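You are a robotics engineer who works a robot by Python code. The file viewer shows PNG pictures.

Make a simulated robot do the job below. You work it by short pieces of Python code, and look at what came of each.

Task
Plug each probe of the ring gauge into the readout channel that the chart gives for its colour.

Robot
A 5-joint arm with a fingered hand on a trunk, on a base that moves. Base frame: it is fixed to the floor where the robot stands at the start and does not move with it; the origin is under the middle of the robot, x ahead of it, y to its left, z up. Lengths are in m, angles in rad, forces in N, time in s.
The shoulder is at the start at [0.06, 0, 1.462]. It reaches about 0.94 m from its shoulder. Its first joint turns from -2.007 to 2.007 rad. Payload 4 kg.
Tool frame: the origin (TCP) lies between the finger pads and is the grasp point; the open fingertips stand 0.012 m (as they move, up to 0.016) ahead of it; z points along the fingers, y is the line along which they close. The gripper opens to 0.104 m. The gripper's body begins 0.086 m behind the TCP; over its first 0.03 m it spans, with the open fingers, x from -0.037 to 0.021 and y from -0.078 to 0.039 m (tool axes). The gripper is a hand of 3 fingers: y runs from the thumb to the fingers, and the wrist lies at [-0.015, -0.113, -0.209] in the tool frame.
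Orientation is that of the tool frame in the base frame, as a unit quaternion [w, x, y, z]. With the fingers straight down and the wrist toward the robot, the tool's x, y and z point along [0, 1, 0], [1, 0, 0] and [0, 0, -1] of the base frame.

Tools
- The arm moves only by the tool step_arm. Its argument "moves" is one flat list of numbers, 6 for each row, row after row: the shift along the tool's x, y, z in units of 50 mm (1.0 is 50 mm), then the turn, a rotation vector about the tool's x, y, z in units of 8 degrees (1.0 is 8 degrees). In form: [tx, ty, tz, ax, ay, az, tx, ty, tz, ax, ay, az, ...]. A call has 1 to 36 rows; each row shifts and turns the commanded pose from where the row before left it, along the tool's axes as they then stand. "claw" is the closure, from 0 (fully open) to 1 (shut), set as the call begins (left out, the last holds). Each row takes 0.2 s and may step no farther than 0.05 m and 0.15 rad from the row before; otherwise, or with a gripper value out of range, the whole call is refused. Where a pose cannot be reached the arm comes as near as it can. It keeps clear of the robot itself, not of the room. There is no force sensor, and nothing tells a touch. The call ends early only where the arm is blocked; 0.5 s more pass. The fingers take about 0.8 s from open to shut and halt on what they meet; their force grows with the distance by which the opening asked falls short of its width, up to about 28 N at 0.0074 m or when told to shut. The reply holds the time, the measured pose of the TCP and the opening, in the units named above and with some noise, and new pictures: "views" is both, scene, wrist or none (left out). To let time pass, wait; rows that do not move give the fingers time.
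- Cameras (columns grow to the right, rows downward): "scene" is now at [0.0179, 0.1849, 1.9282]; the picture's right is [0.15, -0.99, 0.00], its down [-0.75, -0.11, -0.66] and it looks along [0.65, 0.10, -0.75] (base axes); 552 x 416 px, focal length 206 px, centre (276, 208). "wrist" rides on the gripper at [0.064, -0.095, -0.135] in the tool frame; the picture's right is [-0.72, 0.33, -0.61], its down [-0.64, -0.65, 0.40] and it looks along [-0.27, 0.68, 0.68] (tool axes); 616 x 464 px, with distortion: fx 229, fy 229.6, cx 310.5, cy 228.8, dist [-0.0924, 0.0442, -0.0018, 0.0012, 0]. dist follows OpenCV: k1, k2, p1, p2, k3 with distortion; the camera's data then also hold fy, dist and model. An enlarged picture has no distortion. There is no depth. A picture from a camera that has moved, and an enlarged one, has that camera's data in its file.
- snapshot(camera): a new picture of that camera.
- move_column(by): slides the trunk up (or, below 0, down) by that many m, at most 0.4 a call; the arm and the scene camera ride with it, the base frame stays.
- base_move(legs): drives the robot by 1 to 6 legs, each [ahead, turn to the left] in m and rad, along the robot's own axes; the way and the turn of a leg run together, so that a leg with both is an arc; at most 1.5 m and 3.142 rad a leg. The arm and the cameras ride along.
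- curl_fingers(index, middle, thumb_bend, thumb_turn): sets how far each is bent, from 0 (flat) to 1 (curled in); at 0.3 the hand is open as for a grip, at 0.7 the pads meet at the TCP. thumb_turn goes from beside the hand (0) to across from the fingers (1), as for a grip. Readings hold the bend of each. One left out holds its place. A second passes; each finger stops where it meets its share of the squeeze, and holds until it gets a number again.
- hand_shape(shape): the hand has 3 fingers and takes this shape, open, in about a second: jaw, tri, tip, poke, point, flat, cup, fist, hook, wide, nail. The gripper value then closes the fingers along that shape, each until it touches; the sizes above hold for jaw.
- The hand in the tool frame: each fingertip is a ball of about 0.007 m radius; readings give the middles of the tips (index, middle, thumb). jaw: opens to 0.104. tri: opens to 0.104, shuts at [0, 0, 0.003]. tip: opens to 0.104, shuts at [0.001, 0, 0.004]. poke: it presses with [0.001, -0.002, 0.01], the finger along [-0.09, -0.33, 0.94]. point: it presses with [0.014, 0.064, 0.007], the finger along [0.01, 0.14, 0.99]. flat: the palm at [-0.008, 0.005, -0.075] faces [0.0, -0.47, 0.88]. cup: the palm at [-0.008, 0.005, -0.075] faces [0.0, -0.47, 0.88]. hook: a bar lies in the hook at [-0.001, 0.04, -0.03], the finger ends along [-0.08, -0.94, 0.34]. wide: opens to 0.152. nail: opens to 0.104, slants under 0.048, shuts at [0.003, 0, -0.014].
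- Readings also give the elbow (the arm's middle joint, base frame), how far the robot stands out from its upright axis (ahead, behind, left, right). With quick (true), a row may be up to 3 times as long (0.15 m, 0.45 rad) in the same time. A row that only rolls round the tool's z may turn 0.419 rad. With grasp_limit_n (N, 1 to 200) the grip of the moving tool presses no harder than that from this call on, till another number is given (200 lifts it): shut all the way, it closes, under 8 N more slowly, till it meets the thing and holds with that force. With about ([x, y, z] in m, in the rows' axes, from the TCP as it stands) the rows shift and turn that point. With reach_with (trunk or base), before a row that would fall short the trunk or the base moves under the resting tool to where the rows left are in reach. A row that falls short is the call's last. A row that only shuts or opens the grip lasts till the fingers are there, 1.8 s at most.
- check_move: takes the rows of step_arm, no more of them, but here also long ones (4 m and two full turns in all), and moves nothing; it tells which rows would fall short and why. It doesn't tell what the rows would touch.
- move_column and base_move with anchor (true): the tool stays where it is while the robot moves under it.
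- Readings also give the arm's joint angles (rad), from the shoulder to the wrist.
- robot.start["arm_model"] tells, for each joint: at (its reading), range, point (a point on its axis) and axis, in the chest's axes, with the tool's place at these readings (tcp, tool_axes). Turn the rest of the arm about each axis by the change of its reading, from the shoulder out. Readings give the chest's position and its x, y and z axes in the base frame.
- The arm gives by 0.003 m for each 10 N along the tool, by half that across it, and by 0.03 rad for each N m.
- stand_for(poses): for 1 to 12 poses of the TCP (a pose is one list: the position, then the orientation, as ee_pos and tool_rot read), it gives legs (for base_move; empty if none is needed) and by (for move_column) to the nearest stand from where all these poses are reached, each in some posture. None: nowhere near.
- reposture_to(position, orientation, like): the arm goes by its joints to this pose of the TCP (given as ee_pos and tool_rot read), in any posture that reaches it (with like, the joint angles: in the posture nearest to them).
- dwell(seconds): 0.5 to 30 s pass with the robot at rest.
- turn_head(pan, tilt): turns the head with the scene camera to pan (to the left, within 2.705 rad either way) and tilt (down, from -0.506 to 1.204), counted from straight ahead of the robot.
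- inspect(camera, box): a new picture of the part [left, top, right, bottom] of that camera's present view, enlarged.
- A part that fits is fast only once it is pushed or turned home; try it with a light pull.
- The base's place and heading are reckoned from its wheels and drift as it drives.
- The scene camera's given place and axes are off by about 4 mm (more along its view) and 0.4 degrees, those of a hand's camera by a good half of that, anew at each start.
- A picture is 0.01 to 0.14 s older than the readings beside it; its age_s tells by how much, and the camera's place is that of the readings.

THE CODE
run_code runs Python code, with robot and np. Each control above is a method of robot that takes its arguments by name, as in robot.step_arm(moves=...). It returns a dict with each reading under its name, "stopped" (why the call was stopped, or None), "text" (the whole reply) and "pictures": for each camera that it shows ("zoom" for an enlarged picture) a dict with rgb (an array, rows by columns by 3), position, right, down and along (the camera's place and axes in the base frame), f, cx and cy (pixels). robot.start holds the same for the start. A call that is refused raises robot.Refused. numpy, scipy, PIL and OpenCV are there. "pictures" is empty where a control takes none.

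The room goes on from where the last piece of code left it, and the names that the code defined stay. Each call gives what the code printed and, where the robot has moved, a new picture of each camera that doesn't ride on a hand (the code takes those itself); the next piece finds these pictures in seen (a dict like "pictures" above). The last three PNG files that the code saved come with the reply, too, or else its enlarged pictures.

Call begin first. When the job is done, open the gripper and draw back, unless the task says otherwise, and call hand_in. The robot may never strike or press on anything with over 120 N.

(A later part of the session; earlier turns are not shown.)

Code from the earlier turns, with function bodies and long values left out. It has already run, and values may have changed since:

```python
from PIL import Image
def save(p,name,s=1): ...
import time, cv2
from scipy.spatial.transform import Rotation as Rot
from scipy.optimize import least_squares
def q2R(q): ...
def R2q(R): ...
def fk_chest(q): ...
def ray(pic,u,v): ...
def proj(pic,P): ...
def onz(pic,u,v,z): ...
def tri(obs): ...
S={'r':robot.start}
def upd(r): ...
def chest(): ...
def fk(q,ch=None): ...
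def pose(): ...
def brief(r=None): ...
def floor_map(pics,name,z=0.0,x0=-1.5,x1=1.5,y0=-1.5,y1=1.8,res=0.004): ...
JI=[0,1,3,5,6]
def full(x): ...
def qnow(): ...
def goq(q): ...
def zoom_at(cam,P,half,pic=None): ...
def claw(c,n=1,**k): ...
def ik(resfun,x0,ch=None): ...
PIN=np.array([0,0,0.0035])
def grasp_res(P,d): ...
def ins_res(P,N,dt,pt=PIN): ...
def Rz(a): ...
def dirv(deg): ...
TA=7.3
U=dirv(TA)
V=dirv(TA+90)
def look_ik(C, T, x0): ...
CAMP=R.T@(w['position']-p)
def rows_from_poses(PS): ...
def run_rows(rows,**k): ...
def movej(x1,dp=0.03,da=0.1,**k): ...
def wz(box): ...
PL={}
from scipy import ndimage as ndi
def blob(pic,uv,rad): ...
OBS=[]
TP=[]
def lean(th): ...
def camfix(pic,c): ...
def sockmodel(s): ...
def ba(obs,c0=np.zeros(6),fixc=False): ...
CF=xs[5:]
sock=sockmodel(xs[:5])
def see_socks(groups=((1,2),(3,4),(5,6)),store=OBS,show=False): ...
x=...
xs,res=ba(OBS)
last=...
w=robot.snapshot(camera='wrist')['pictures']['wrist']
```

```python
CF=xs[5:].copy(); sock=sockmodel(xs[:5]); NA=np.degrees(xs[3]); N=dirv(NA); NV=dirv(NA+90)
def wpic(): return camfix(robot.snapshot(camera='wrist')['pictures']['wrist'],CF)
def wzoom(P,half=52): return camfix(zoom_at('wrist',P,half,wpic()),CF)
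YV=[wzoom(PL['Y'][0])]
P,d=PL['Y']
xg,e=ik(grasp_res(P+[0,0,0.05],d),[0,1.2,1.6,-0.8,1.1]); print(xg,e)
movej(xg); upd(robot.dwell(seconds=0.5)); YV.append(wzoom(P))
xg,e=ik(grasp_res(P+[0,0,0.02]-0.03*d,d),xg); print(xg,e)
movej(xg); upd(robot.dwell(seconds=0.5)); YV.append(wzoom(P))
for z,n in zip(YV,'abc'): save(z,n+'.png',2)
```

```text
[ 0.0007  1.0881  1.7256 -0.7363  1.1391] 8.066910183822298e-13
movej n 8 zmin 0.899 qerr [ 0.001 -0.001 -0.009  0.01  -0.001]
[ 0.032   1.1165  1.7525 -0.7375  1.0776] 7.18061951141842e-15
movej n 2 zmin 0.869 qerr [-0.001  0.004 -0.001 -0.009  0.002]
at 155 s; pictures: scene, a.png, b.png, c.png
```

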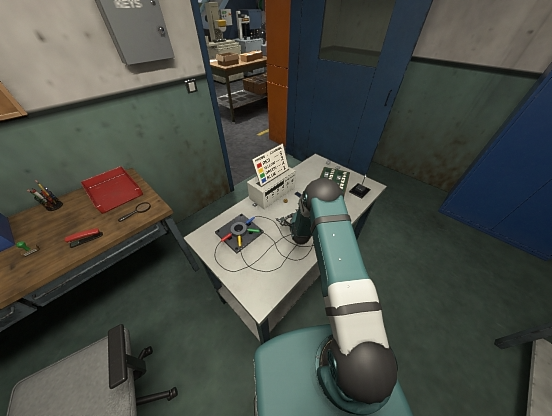

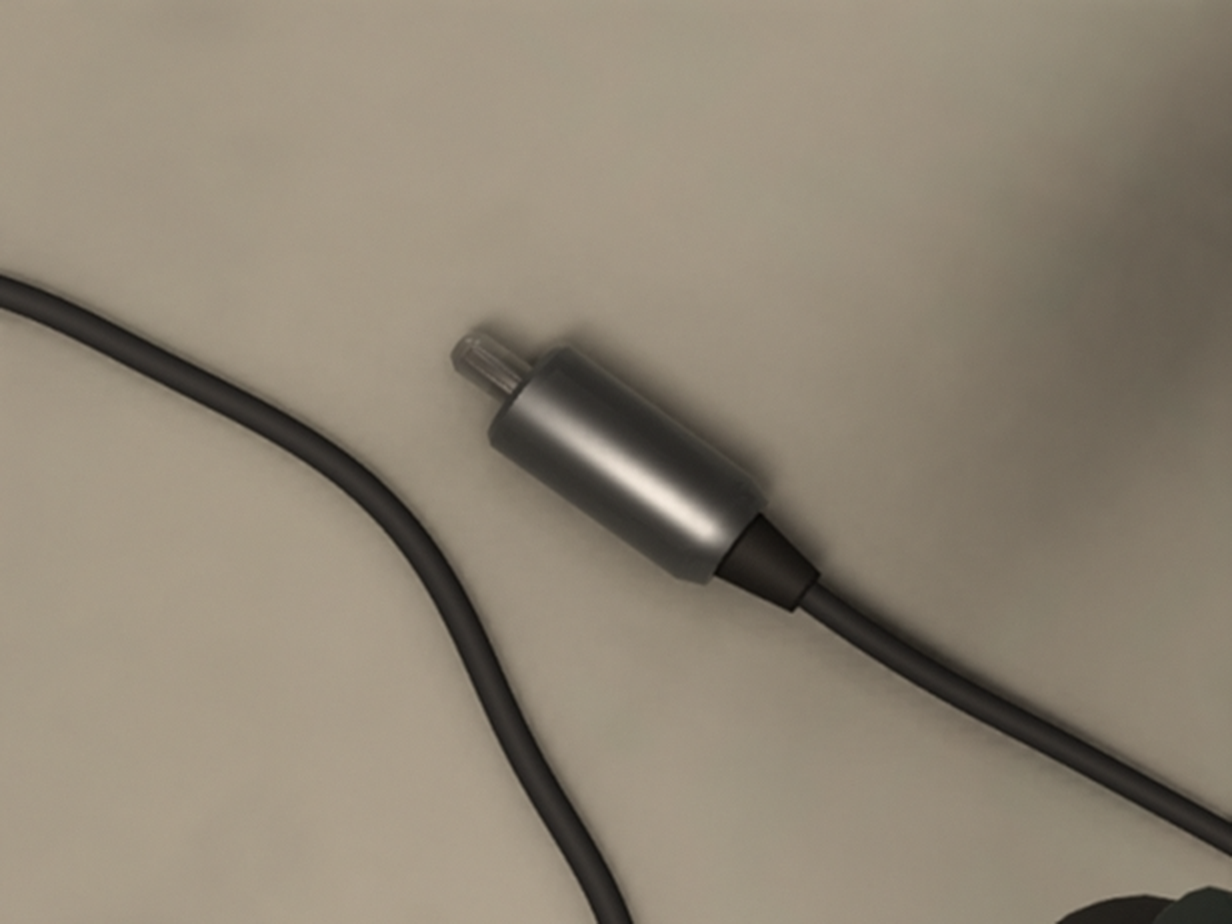

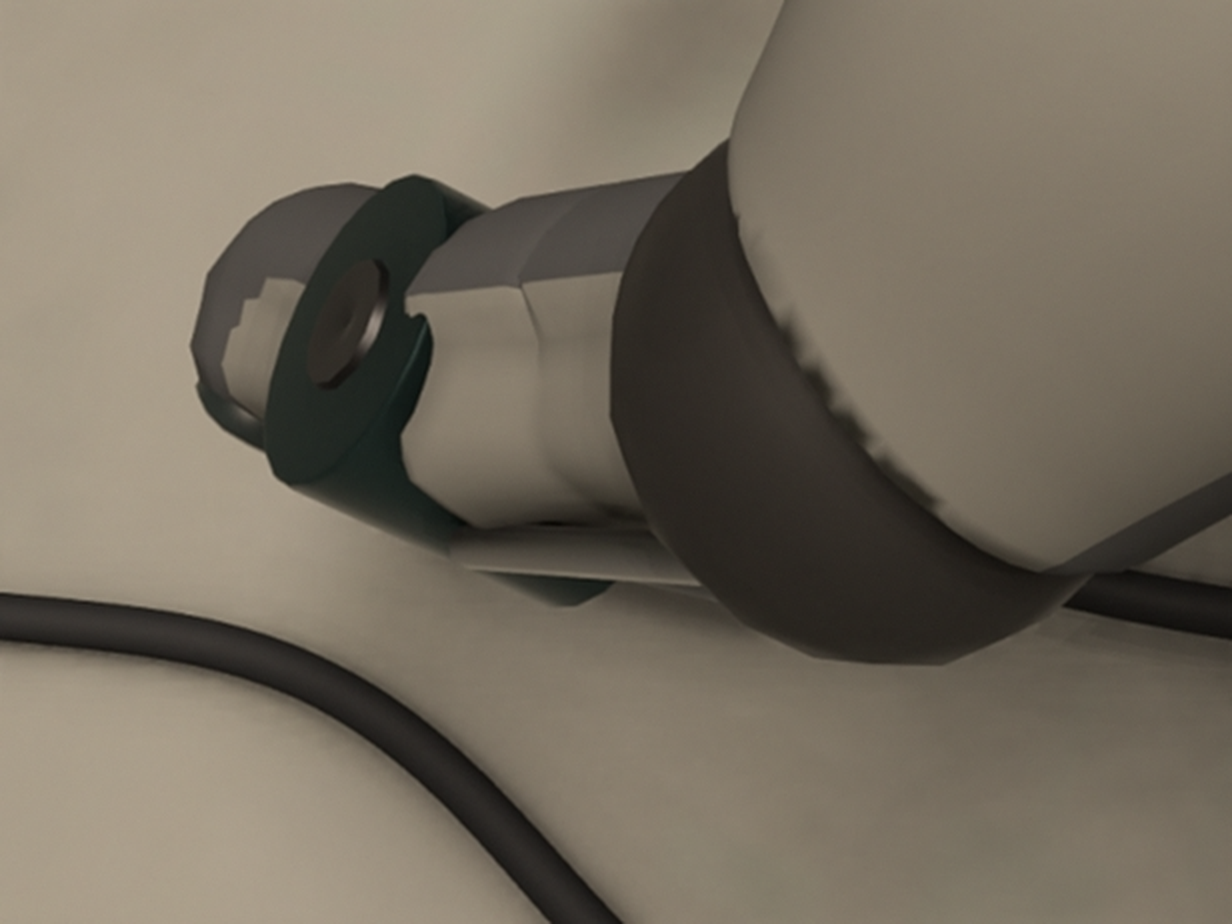

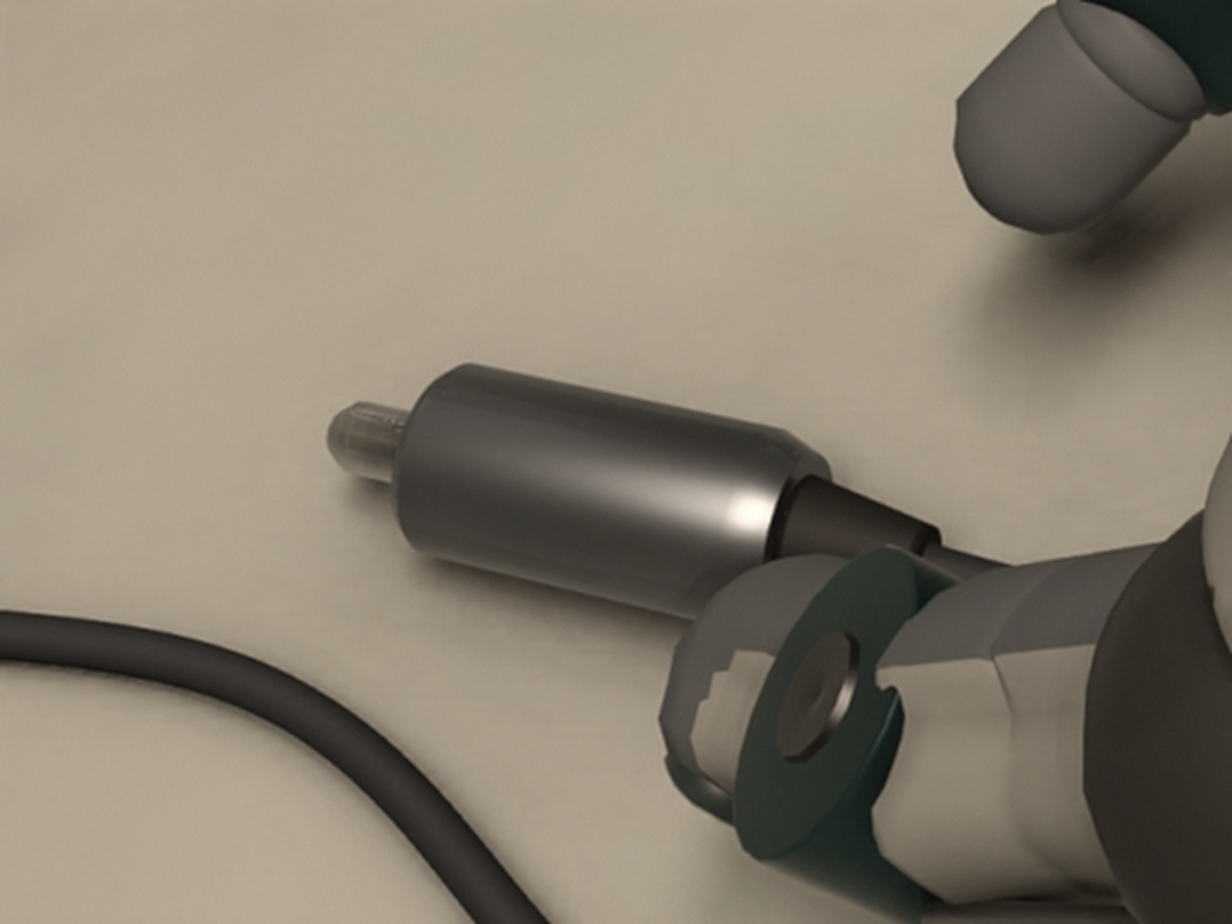

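```python
# dims (m): rb, Lb, rp, Lp, pin chamfer length, pin tip radius, rear chamfer length, rear radius, front chamfer, relief len, relief r0, r1
DIM=np.array([0.0070,0.031,0.003,0.009,0.002,0.0015,0.003,0.0055,0.0008,0.010,0.0042,0.0026])
def parts(D):
    rb,Lb,rp,Lp,cl,rt,rc,rr,fc,Lr,r0,r1=D
    return [[(Lp,rt),(Lp-cl,rp),(-0.002,rp)],[(0,rb-fc),(-fc,rb),(-Lb+rc,rb),(-Lb,rr)],[(-Lb,r0),(-Lb-Lr,r1)]]
ANG=np.linspace(0,2*np.pi,120,endpoint=False)
def hulls(pic,F,d,D):
    a=np.cross(d,[0.01,0.02,1]); a/=np.linalg.norm(a); b=np.cross(d,a); ring=np.outer(np.cos(ANG),a)+np.outer(np.sin(ANG),b)
    H=[]
    for pr in parts(D):
        P=np.vstack([F+s*d+r*ring for s,r in pr]); uv=proj(pic,P).astype(np.float32)
        H.append(cv2.convexHull(uv)[:,0].astype(float))
    return H
def sdist(h,pts):
    e=np.roll(h,-1,0)-h; L=np.linalg.norm(e,axis=1); ok=L>1e-3; n=np.stack([e[:,1],-e[:,0]],1)[ok]/L[ok,None]; hh=h[ok]
    if ((h.mean(0)-hh)*n).sum(1).mean()>0: n=-n
    Dm=pts@n.T-(hh*n).sum(1); j=Dm.argmax(1); return Dm.max(1),n[j]
def outline(pic,F,d,D,step=2.5):
    H=hulls(pic,F,d,D); P=[];Nn=[];K=[]
    for k,h in enumerate(H):
        hc=np.vstack([h,h[:1]]); s=np.r_[0,np.cumsum(np.linalg.norm(np.diff(hc,axis=0),axis=1))]; t=np.arange(0,s[-1],step)
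        pts=np.stack([np.interp(t,s,hc[:,0]),np.interp(t,s,hc[:,1])],1); ok=np.ones(len(pts),bool)
        for j,h2 in enumerate(H):
            if j!=k: ok&=sdist(h2,pts)[0]>2.5
        P.append(pts[ok]); Nn.append(sdist(h,pts[ok])[1] if ok.any() else np.zeros((0,2))); K.append(np.full(ok.sum(),k))
    return np.vstack(P),np.vstack(Nn),np.concatenate(K)
def edges(pic,F,d,D,rng,mask=None,thr=2.5):
    g=ndi.gaussian_filter(pic['rgb'].astype(float).mean(2),0.8); P,Nn,K=outline(pic,F,d,D)
    t=np.arange(-rng,rng+0.01,0.25); X=P[:,None,:]+Nn[:,None,:]*t[None,:,None]
    I=ndi.map_coordinates(g,[X[...,1],X[...,0]],order=3,mode='nearest'); G=np.gradient(I,0.25,axis=1); j=G.argmax(1); gm=G.max(1)
    ok=(gm>thr)&(j>0)&(j<len(t)-1); E=X[np.arange(len(P)),j]
    if mask is not None: ok&=mask(E)
    return E[ok],K[ok]
def edge_res(pic,F,d,D,E,K):
    H=hulls(pic,F,d,D); r=np.zeros(len(E))
    for k in range(3):
        if (K==k).any(): r[K==k]=sdist(H[k],E[K==k])[0]
    return r
def draw(pic,F,d,D=None,E=None,s=2,extra=None):
    D=DIM if D is None else D
    im=cv2.resize(pic['rgb'],None,fx=s,fy=s,interpolation=cv2.INTER_CUBIC).copy()
    for p_ in outline(pic,F,d,D,4)[0]: cv2.circle(im,(int((p_[0]+.5)*s),int((p_[1]+.5)*s)),1,(0,255,0),-1)
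    if E is not None:
        for p_ in E: cv2.circle(im,(int((p_[0]+.5)*s),int((p_[1]+.5)*s)),1,(255,0,0),-1)
    if extra is not None:
        for p_ in proj(pic,np.array(extra)): cv2.drawMarker(im,(int((p_[0]+.5)*s),int((p_[1]+.5)*s)),(0,255,255),cv2.MARKER_CROSS,14,1)
    return im
def dvec(yaw,pit): return np.array([np.cos(pit)*np.cos(yaw),np.cos(pit)*np.sin(yaw),np.sin(pit)])
T,e=tri([(YV[0],456/2,345/2),(YV[2],332/2,432/2)]); B,e2=tri([(YV[0],806/2,592/2),(YV[2],925/2,560/2)]); print(T,e,B,e2,np.linalg.norm(T-B))
d=(T-B)/np.linalg.norm(T-B); x=np.r_[T-0.009*d,np.arctan2(d[1],d[0]),np.arcsin(d[2]),DIM]
pics=[YV[0],YV[2]]; masks=[None,lambda E:~((E[:,0]>335)&(E[:,1]>272))]
D0=DIM.copy()
for rng in [8,5,3,2]:
    EK=[edges(p_,x[:3],dvec(*x[3:5]),x[5:],rng,m) for p_,m in zip(pics,masks)]
    f=lambda x: np.concatenate([edge_res(p_,x[:3],dvec(*x[3:5]),x[5:],*ek) for p_,ek in zip(pics,EK)]+[(x[5:]-D0)/0.002])
    s=least_squares(f,x,loss='soft_l1',f_scale=0.5,x_scale=np.r_[[1e-3]*3,.02,.02,[1e-3]*12],diff_step=None,jac=lambda x:np.stack([(f(x+dx)-f(x-dx))/(2*dx.sum()) for dx in np.diag(np.r_[[2e-5]*3,5e-4,5e-4,[2e-5]*12])],1),max_nfev=20); x=s.x
    print(rng,x[:3],np.degrees(x[3:5]),(x[5:]*1000).round(2),np.median(np.abs(s.fun)))
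for p_,ek,n in zip(pics,EK,'ab'): Image.fromarray(draw(p_,x[:3],dvec(*x[3:5]),x[5:],ek[0])).save(n+'.png')
```

```text
[0.8459 0.064  0.8444] [0.0006, 0.0006] [0.7979 0.0524 0.8437] [0.0005, 0.0005] 0.04938706702044593
8 [0.8374 0.0614 0.8432] [13.4286  1.9028] [ 7.07 31.    2.38  9.22  1.19  1.98  3.47  5.25  0.01  9.9   4.37  2.55] 0.477255687891045
5 [0.8372 0.0615 0.8435] [13.692   2.3744] [ 7.07 30.86  2.23  8.76  1.09  2.35  3.59  5.33  0.    9.94  4.34  2.65] 0.5074268873383474
3 [0.8373 0.0615 0.8435] [13.7104  2.4714] [ 7.07 30.88  2.22  8.75  1.09  2.34  3.66  5.46  0.    9.96  4.34  2.68] 0.5066721633556668
2 [0.8376 0.0616 0.8435] [13.7936  2.7864] [ 7.08 31.26  2.25  8.47  2.    2.32  4.07  5.7   0.45  9.96  4.36  2.74] 0.43719236868952294
at 155 s; pictures: a.png, b.png
```

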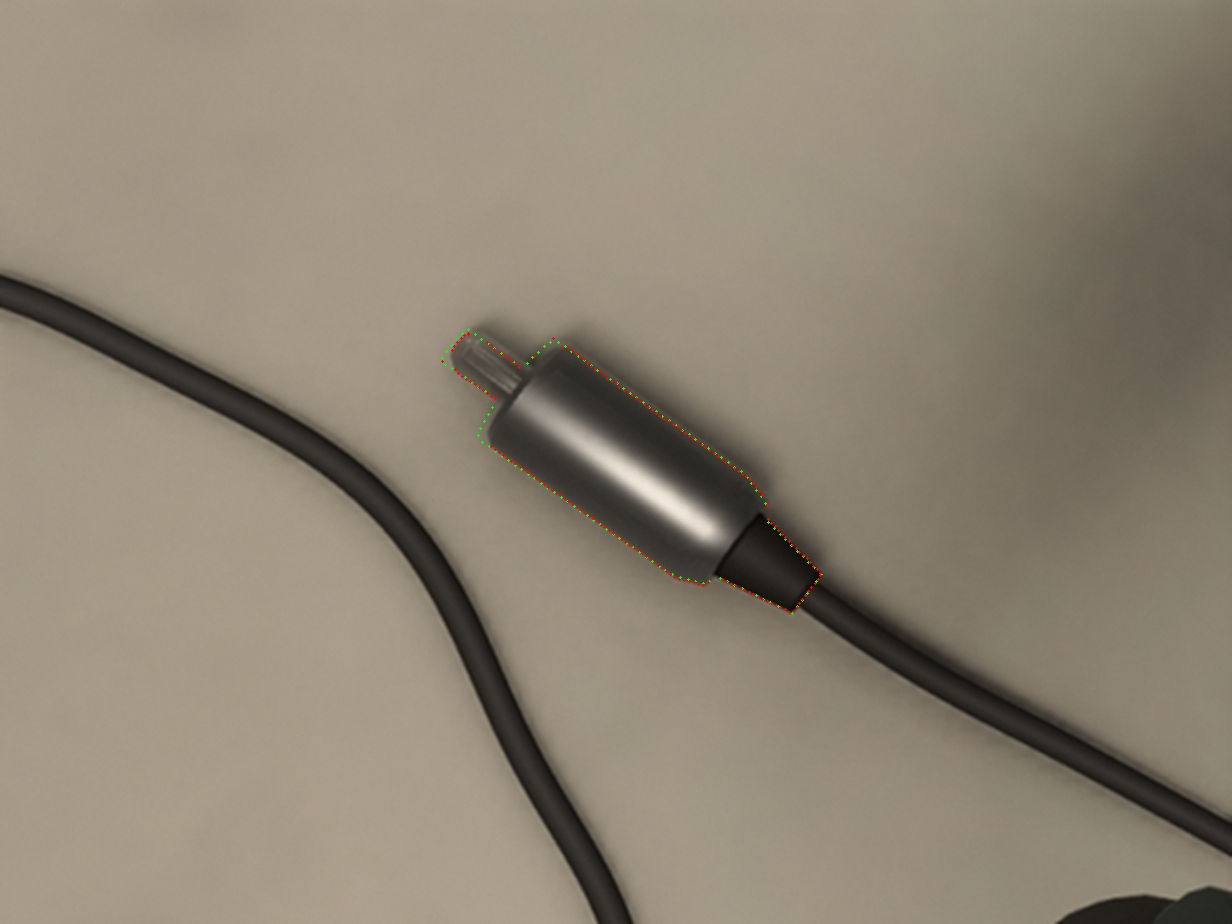

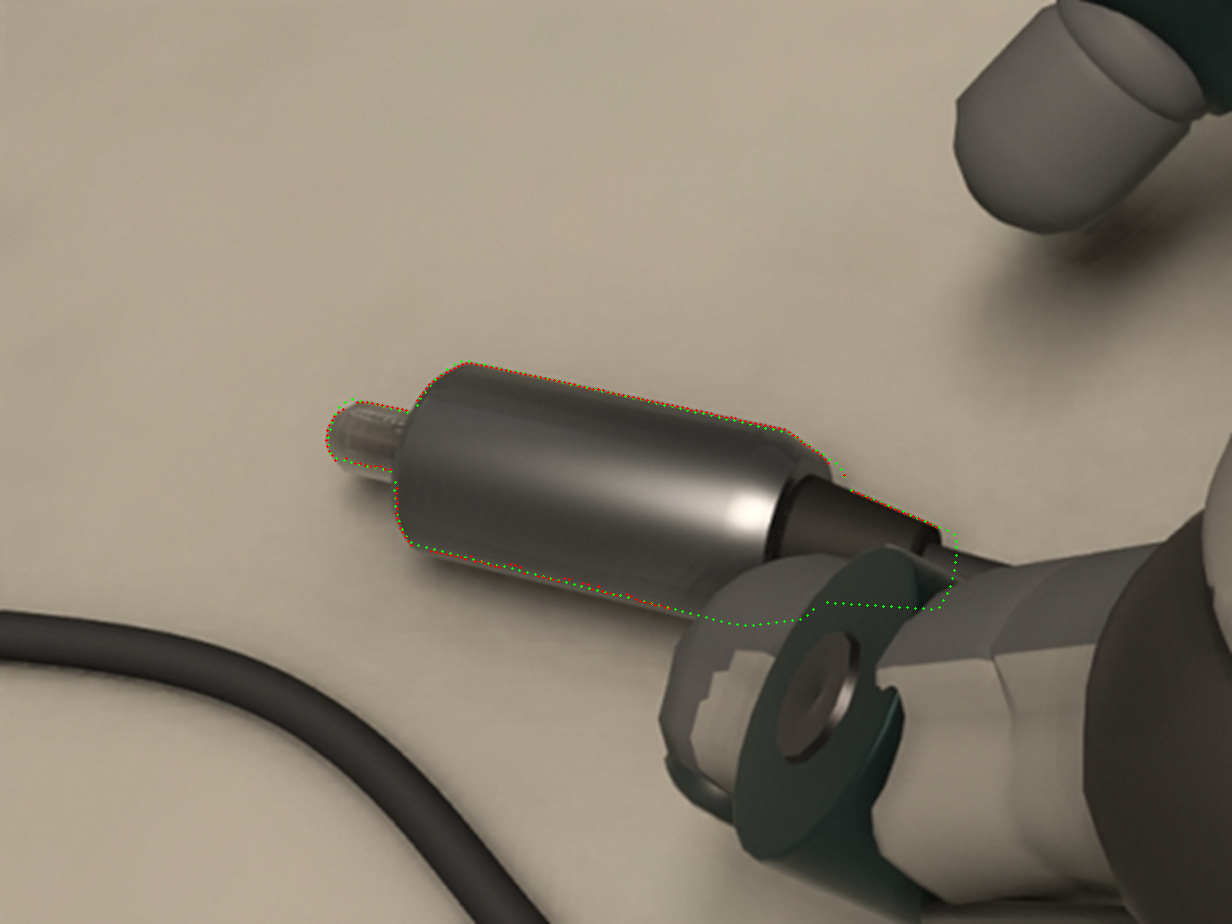

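```python
DIM=np.array([0.0070,0.030,0.00275,0.0095,0.0018,0.0013,0.003,0.0055,0.0006,0.010,0.0042,0.0026])
def tips(): 
    p,R=pose(); return p+np.array(S['r']['fingertips'])@R.T
def movel(resf_of_t,n,**k):
    # follow IK solutions from the present joints
    ch=chest(); x=qnow()[JI]; PS=[fk(full(x),ch)]; em=0
    for t in np.linspace(0,1,n+1)[1:]:
        x,e=ik(resf_of_t(t),x,ch); em=max(em,e); PS.append(fk(full(x),ch))
    if em>2e-3: print('IK fail',em); return None
    return run_rows(rows_from_poses(PS),**k)
def fkoff():
    # measured pose minus model pose
    p,R=pose(); return p-fk(qnow())[0]
print('fkoff',fkoff())
F=np.array([0.8365,0.0614,0.844]); d=dirv(13.5); G=F-0.017*d
p,R=fk(qnow()); P0=p+R@PIN; off=fkoff()
P1=G+[0,0,0.02]-off
r=movel(lambda t:grasp_res(P0+(P1-P0)*t,d),3)
p,R=fk(qnow()); P0=p+R@PIN; P1=G+[0,0,0.006]-off
r=movel(lambda t:grasp_res(P0+(P1-P0)*t,d),3); upd(robot.dwell(seconds=0.5)); brief(); print(tips(),G,fkoff())
z=wzoom(G); Image.fromarray(draw(z,F,d,extra=tips()[[0,2]])).save('a.png')
zs=zoom_at('scene',G,46); save(zs,'b.png',2)
```

```text
fkoff [ 0.0002 -0.0017  0.0005]
{'time_s': 157.5, 'ee_pos': [0.8163, 0.0568, 0.8521], 'tool_rot': [-0.05, 0.894, 0.106, 0.433], 'gripper_width': 0.0325, 'joint angles': [0.0, 1.204, 0.0, 1.651, 0.0, -0.77, 1.126], 'robot x, y, heading': [0.1654, 0.3917, -0.53], 'chest position': [0.1684, 0.3952, 1.2136]}
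[[0.8248 0.0356 0.8495]
 [0.7741 0.0509 0.8744]
 [0.8134 0.0802 0.8513]] [0.82   0.0574 0.844 ] [-0.0011 -0.0012 -0.0016]
at 157 s; pictures: scene, a.png, b.png
```

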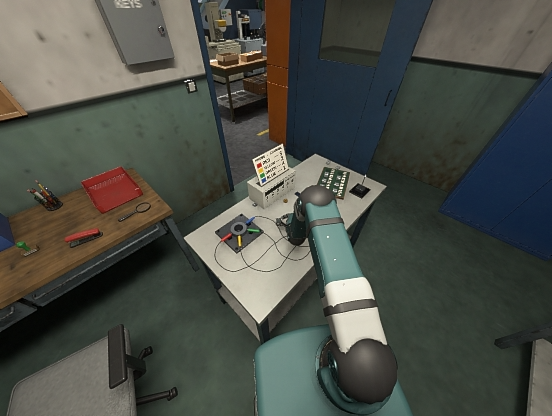

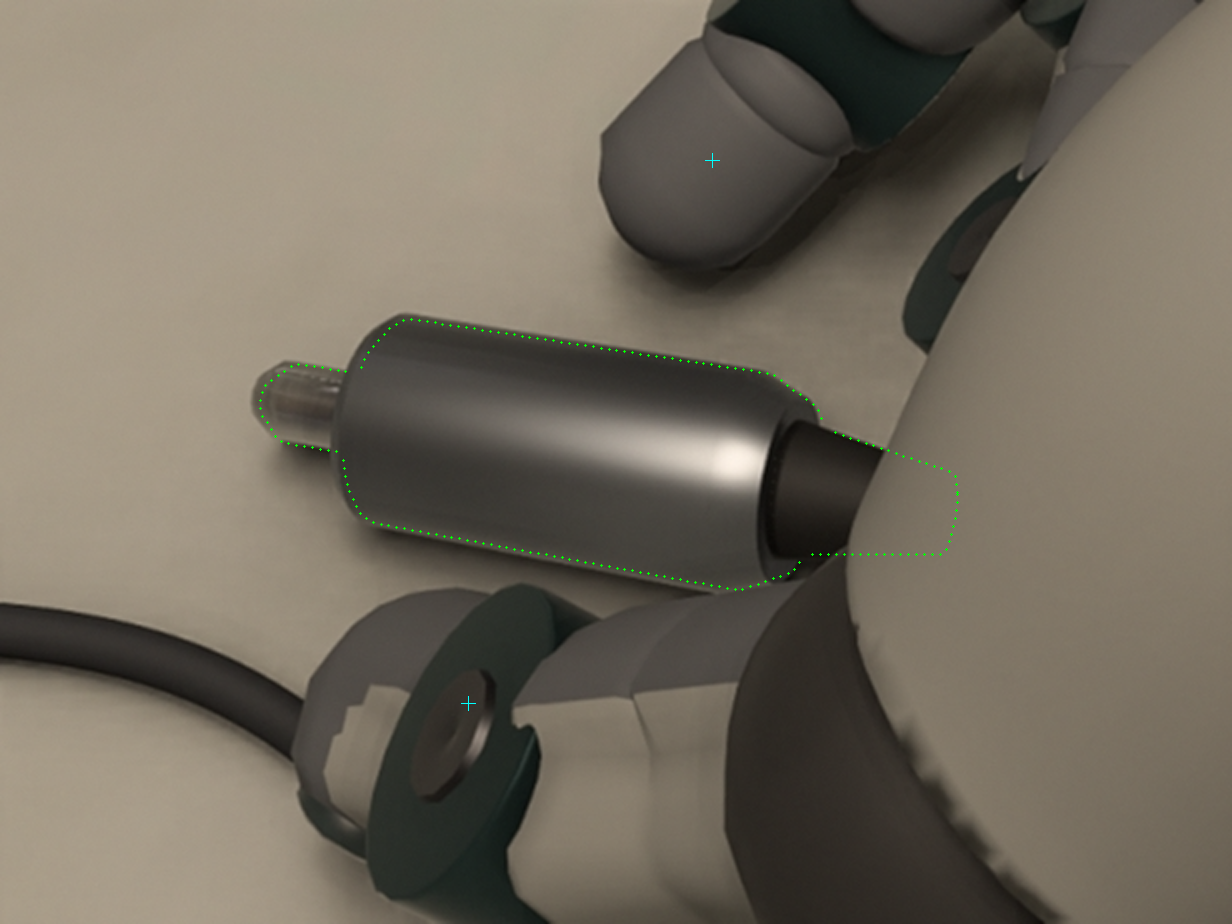

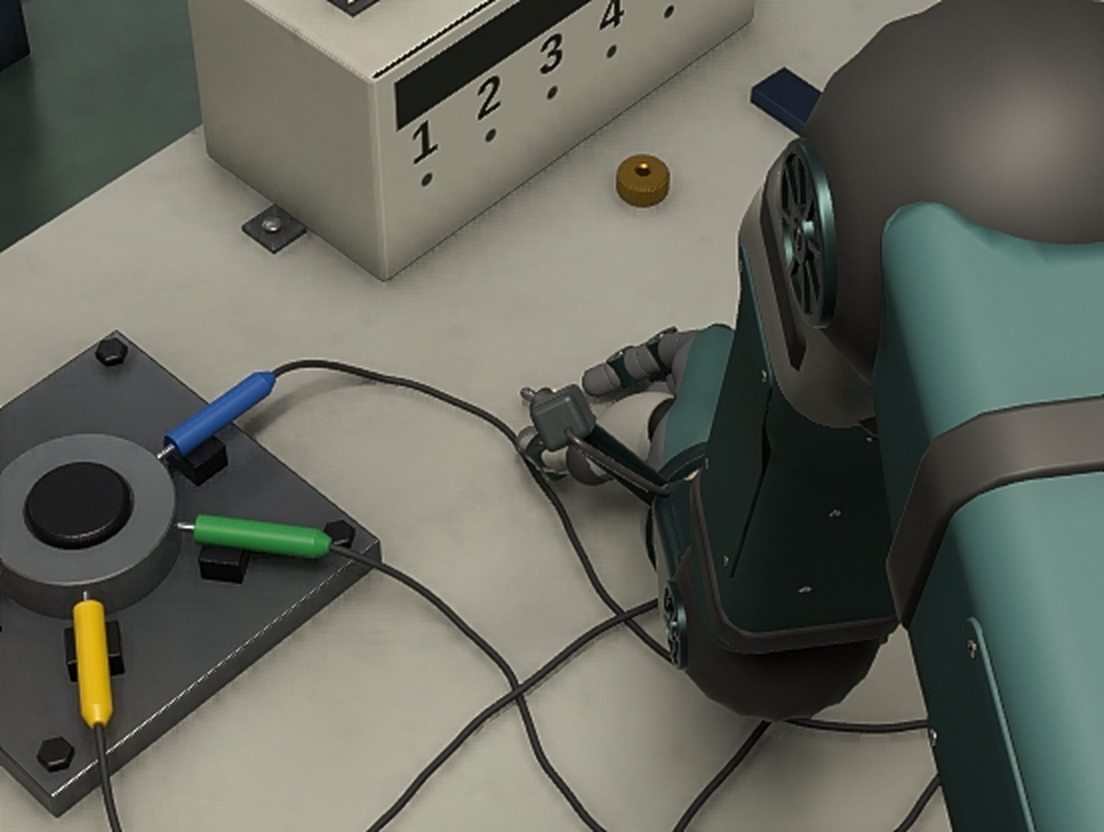

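```python
BOX=[245,228,349,306]
def fz(box=None): return camfix(robot.inspect(camera='wrist',box=box or BOX)['pictures']['zoom'],CF)
def gray(p): return p['rgb'].astype(np.float32).mean(2)
def track(a,b,box,m=40):
    u0,v0,u1,v1=box; A=gray(a)[v0:v1,u0:u1]; B=gray(b); U0,V0=max(0,u0-m),max(0,v0-m); B=B[V0:v1+m,U0:u1+m]
    M=cv2.matchTemplate(B,A,cv2.TM_CCOEFF_NORMED); j,i=np.unravel_index(M.argmax(),M.shape)
    def sub(a_,b_,c_): return 0.5*(a_-c_)/(a_-2*b_+c_)
    di=sub(*M[j,i-1:i+2]) if 0<i<M.shape[1]-1 else 0; dj=sub(*M[j-1:j+2,i]) if 0<j<M.shape[0]-1 else 0
    return np.round([U0+i+di-u0,V0+j+dj-v0],1),round(float(M.max()),2)
def shift(dw,n=1,**k):
    p,R=pose(); row=np.r_[R.T@np.array(dw)/0.05/n,0,0,0]
    return upd(robot.step_arm(moves=[float(v) for v in row]*n,**k))
claw(0.78,3); upd(robot.dwell(seconds=0.5)); z0=fz(); print(S['r']['gripper_width'],S['r']['fingertips'])
save(z0,'a.png',2)
pb=[int(v) for v in np.r_[proj(z0,F+0.005*d)[0]-45,proj(z0,F+0.005*d)[0]+45]]; print(pb)
for i in range(4):
    shift([0,0,0]); z=fz(); print(track(z0,z,pb),S['r']['ee_pos'],S['r']['time_s'])
```

```text
0.0223 [[-0.0001, 0.0182, 0.0037], [-0.0088, -0.004, -0.0471], [0.0008, -0.0196, 0.0028]]
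[158, 218, 248, 308]
(array([1.4, 1.5]), 1.0) [0.8162, 0.0569, 0.8527] 159.9
(array([2.9, 0.9]), 1.0) [0.8166, 0.0569, 0.8524] 160.4
(array([-2.7,  2.3]), 1.0) [0.8156, 0.0555, 0.8531] 161.1
(array([ 3.1, -1.6]), 1.0) [0.8161, 0.0569, 0.8534] 161.8
at 162 s; pictures: scene, a.png
```

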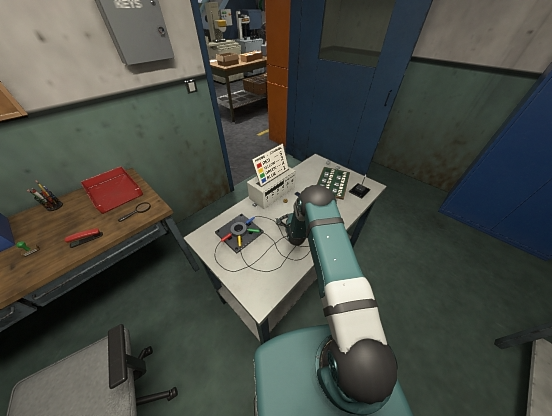

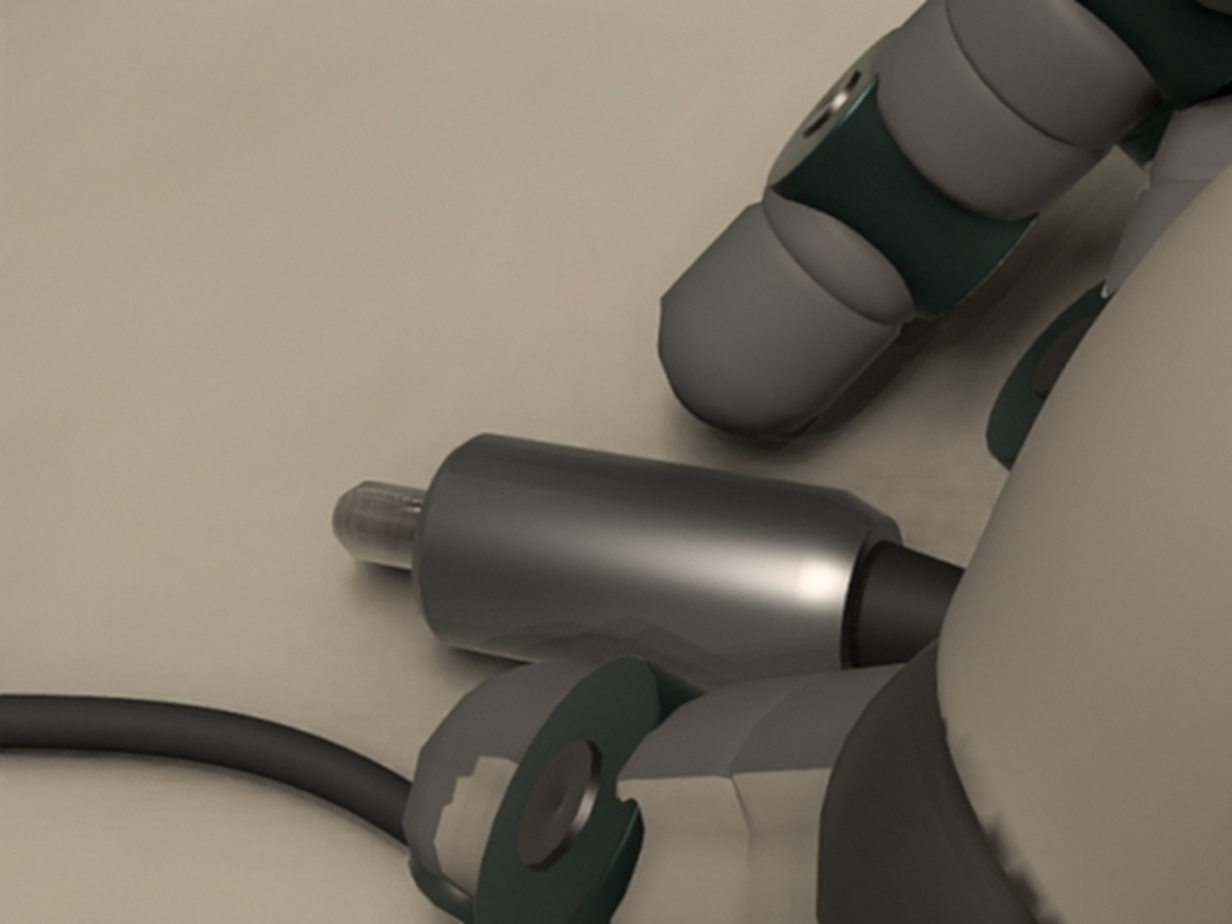

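```python
ib=[325,130,420,222]; tb=[205,340,290,440]
z0=fz()
for i in range(4):
    shift([0,0,-0.0015]); z=fz(); print('plug',track(z0,z,pb),'pred',(proj(z,F)-proj(z0,F))[0].round(1),'idx',track(z0,z,ib,15),'th',track(z0,z,tb,15),S['r']['ee_pos'],tips()[[0,2],2])
Image.fromarray(draw(z,F,d,extra=tips()[[0,2]])).save('a.png')
```

```text
plug (array([-0.8, -0.5]), 1.0) pred [10.2  1.3] idx (array([-0.,  0.]), 1.0) th (array([0.3, 2.1]), 0.98) [0.8157, 0.0566, 0.8528] [0.8505 0.8507]
plug (array([-1.9, -9.9]), 1.0) pred [ 3.1 -7.8] idx (array([-0.1, -0.4]), 0.98) th (array([-0.8, -5.5]), 0.94) [0.8165, 0.0566, 0.8509] [0.8486 0.8501]
plug (array([ -4.5, -10.2]), 1.0) pred [  3.  -16.7] idx (array([-0.1, -0.4]), 0.98) th (array([-3.7, -7.7]), 0.96) [0.816, 0.0569, 0.8508] [0.8484 0.8499]
plug (array([ -2.3, -14.1]), 1.0) pred [ 10.5 -19.7] idx (array([-0. , -1.5]), 0.95) th (array([ -2.2, -11.1]), 0.93) [0.8158, 0.0581, 0.8507] [0.8483 0.8498]
at 164 s; pictures: scene, a.png
```

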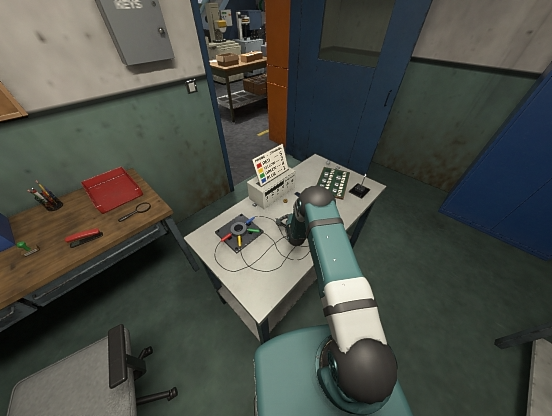

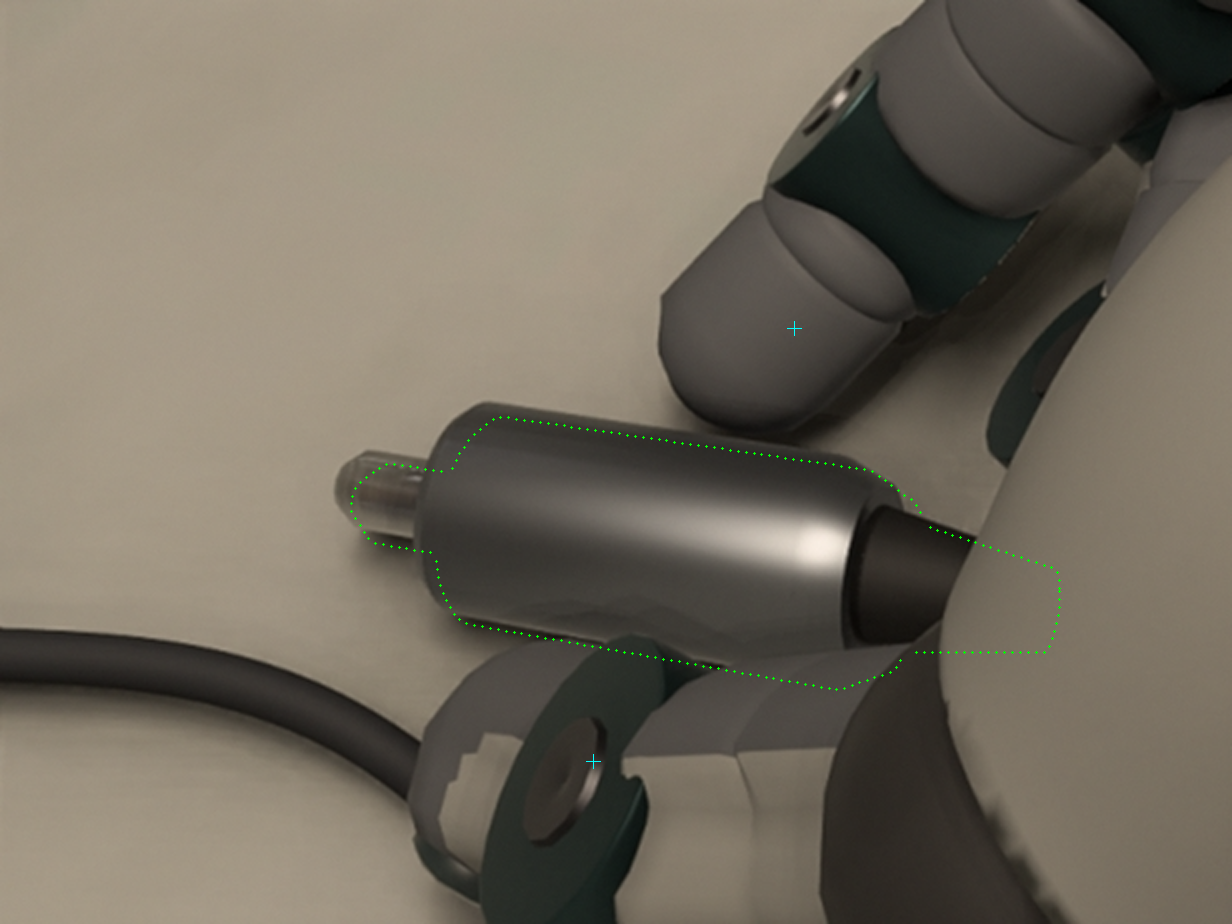

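```python
shift([0,0,0.004]); upd(robot.dwell(seconds=0.5)); z=fz(); print('plug',track(z0,z,pb),'idx',track(z0,z,ib,15),'th',track(z0,z,tb,15),S['r']['ee_pos'],tips()[[0,2],2])
Image.fromarray(draw(z,F,d,extra=tips()[[0,2]])).save('a.png')
save(wpic(),'b.png',1.5)
```

```text
plug (array([0.4, 5.2]), 1.0) idx (array([-1.9, -0.5]), 1.0) th (array([-1. ,  7.7]), 0.96) [0.817, 0.0574, 0.8531] [0.8507 0.8514]
at 165 s; pictures: scene, a.png, b.png
```

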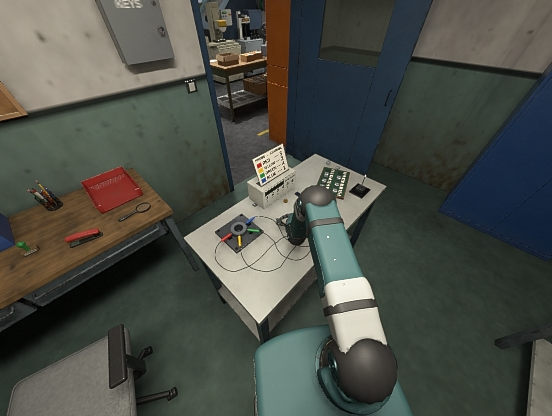

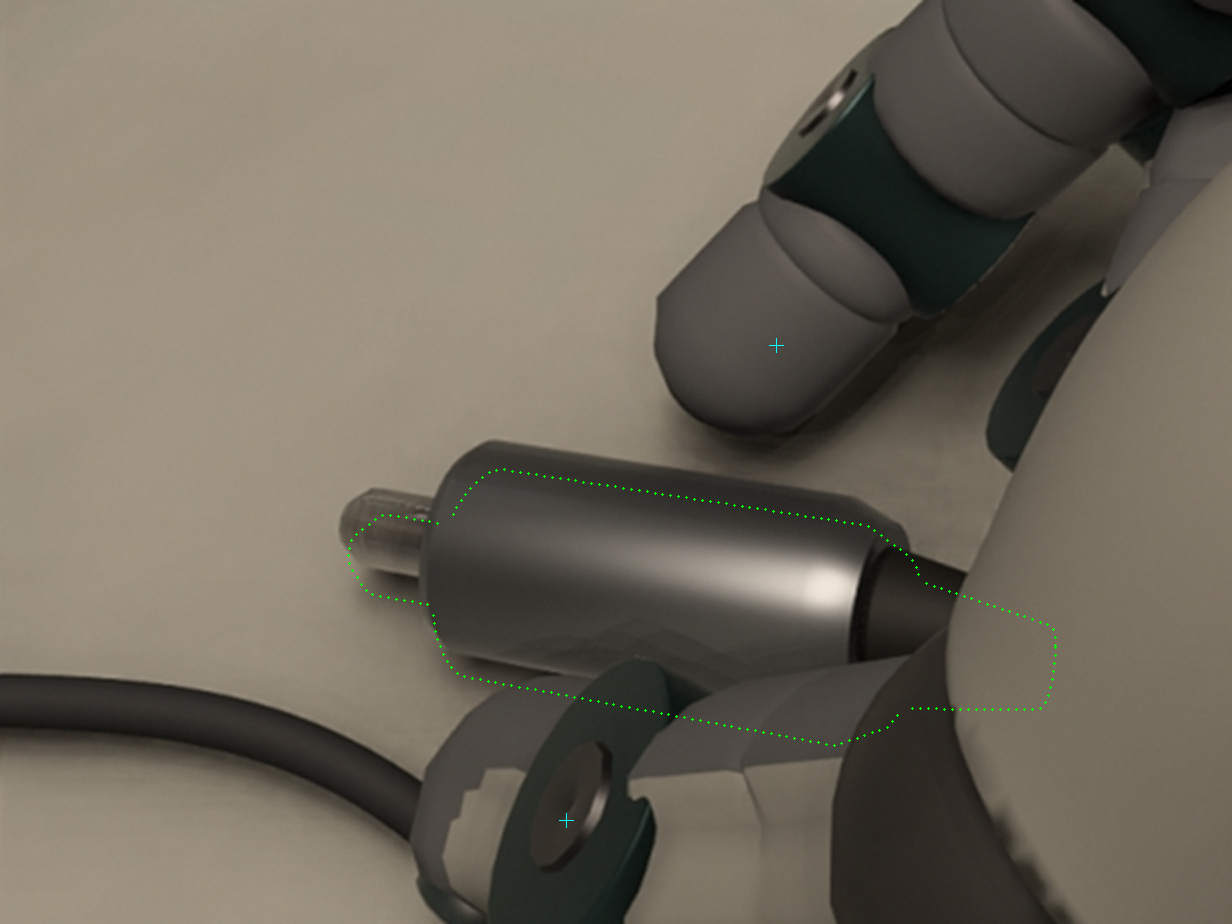

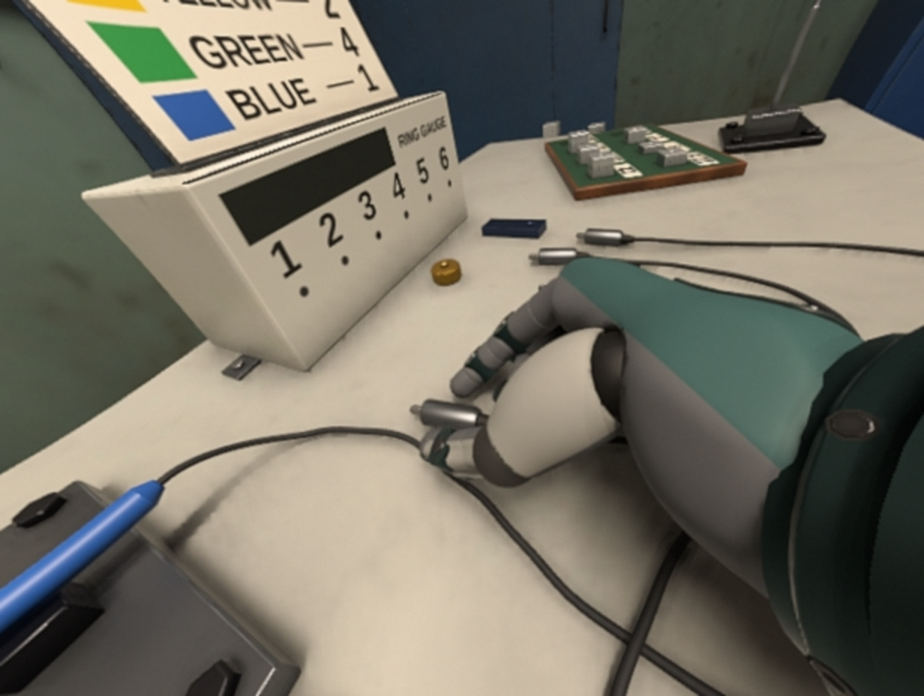

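```python
r=claw(1.0,1,grasp_limit_n=3); upd(robot.dwell(seconds=0.5)); print(S['r']['gripper_width'],S['r']['fingertips'],S['r']['ee_pos'])
z1_=fz(); Image.fromarray(draw(z1_,F,d,extra=tips()[[0,2]])).save('a.png')
```

```text
0.0002 [[0.0009, 0.0087, 0.0052], [-0.0092, -0.0038, -0.0518], [0.0034, -0.0141, 0.0038]] [0.8163, 0.0567, 0.8512]
at 167 s; pictures: scene, a.png
```

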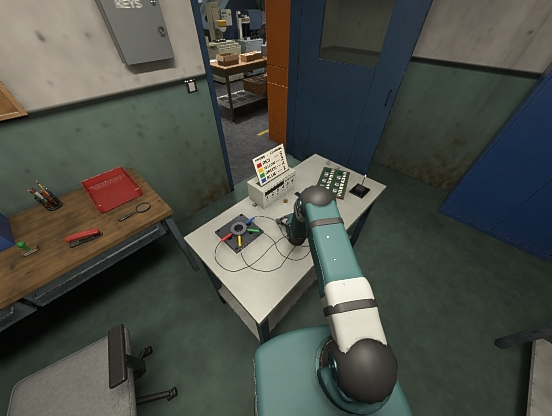

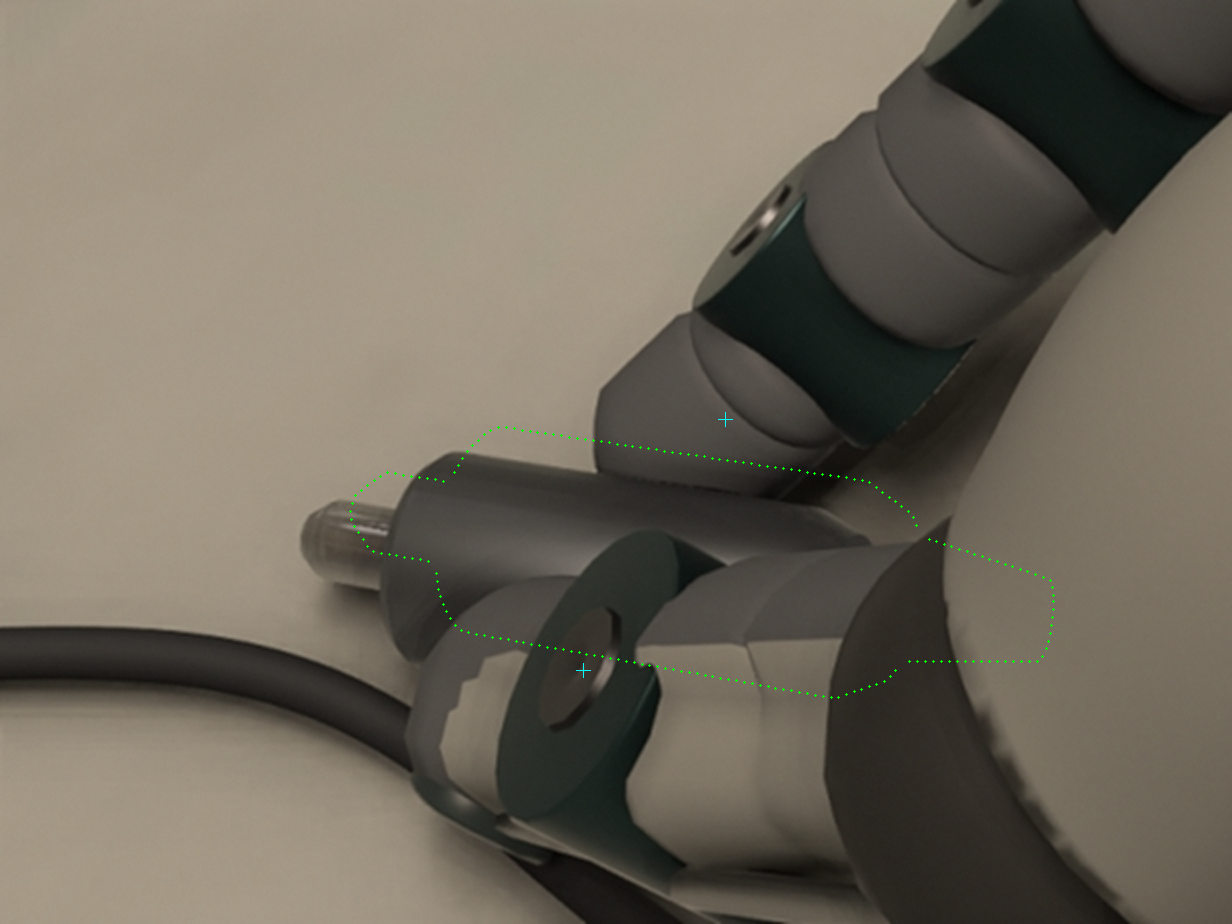

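```python
shift([0,0,0.003]); z=fz(); print(track(z1_,z,[145,220,235,300]),S['r']['gripper_width'],S['r']['fingertips'],S['r']['ee_pos']); save(z,'a.png',2)
p,R=fk(qnow()); P0=p+R@PIN; P1=P0-0.018*dirv(13.5+90)
r=movel(lambda t:grasp_res(P0+(P1-P0)*t,dirv(13.5-3*t)),4)
z=fz(); print(track(z1_,z,[145,220,235,300]),S['r']['gripper_width'],S['r']['fingertips'],S['r']['ee_pos']); save(z,'b.png',2)
```

```text
(array([1.1, 0.3]), 1.0) 0.0002 [[0.001, 0.0107, 0.0047], [-0.0092, -0.0038, -0.0518], [0.0022, -0.0139, 0.0039]] [0.8155, 0.0565, 0.8513]
(array([ 9.5, 15.9]), 0.95) 0.0002 [[0.0012, 0.0084, 0.0051], [-0.0092, -0.0038, -0.0518], [0.0007, -0.0132, 0.0038]] [0.8203, 0.0392, 0.8523]
at 168 s; pictures: scene, a.png, b.png
```

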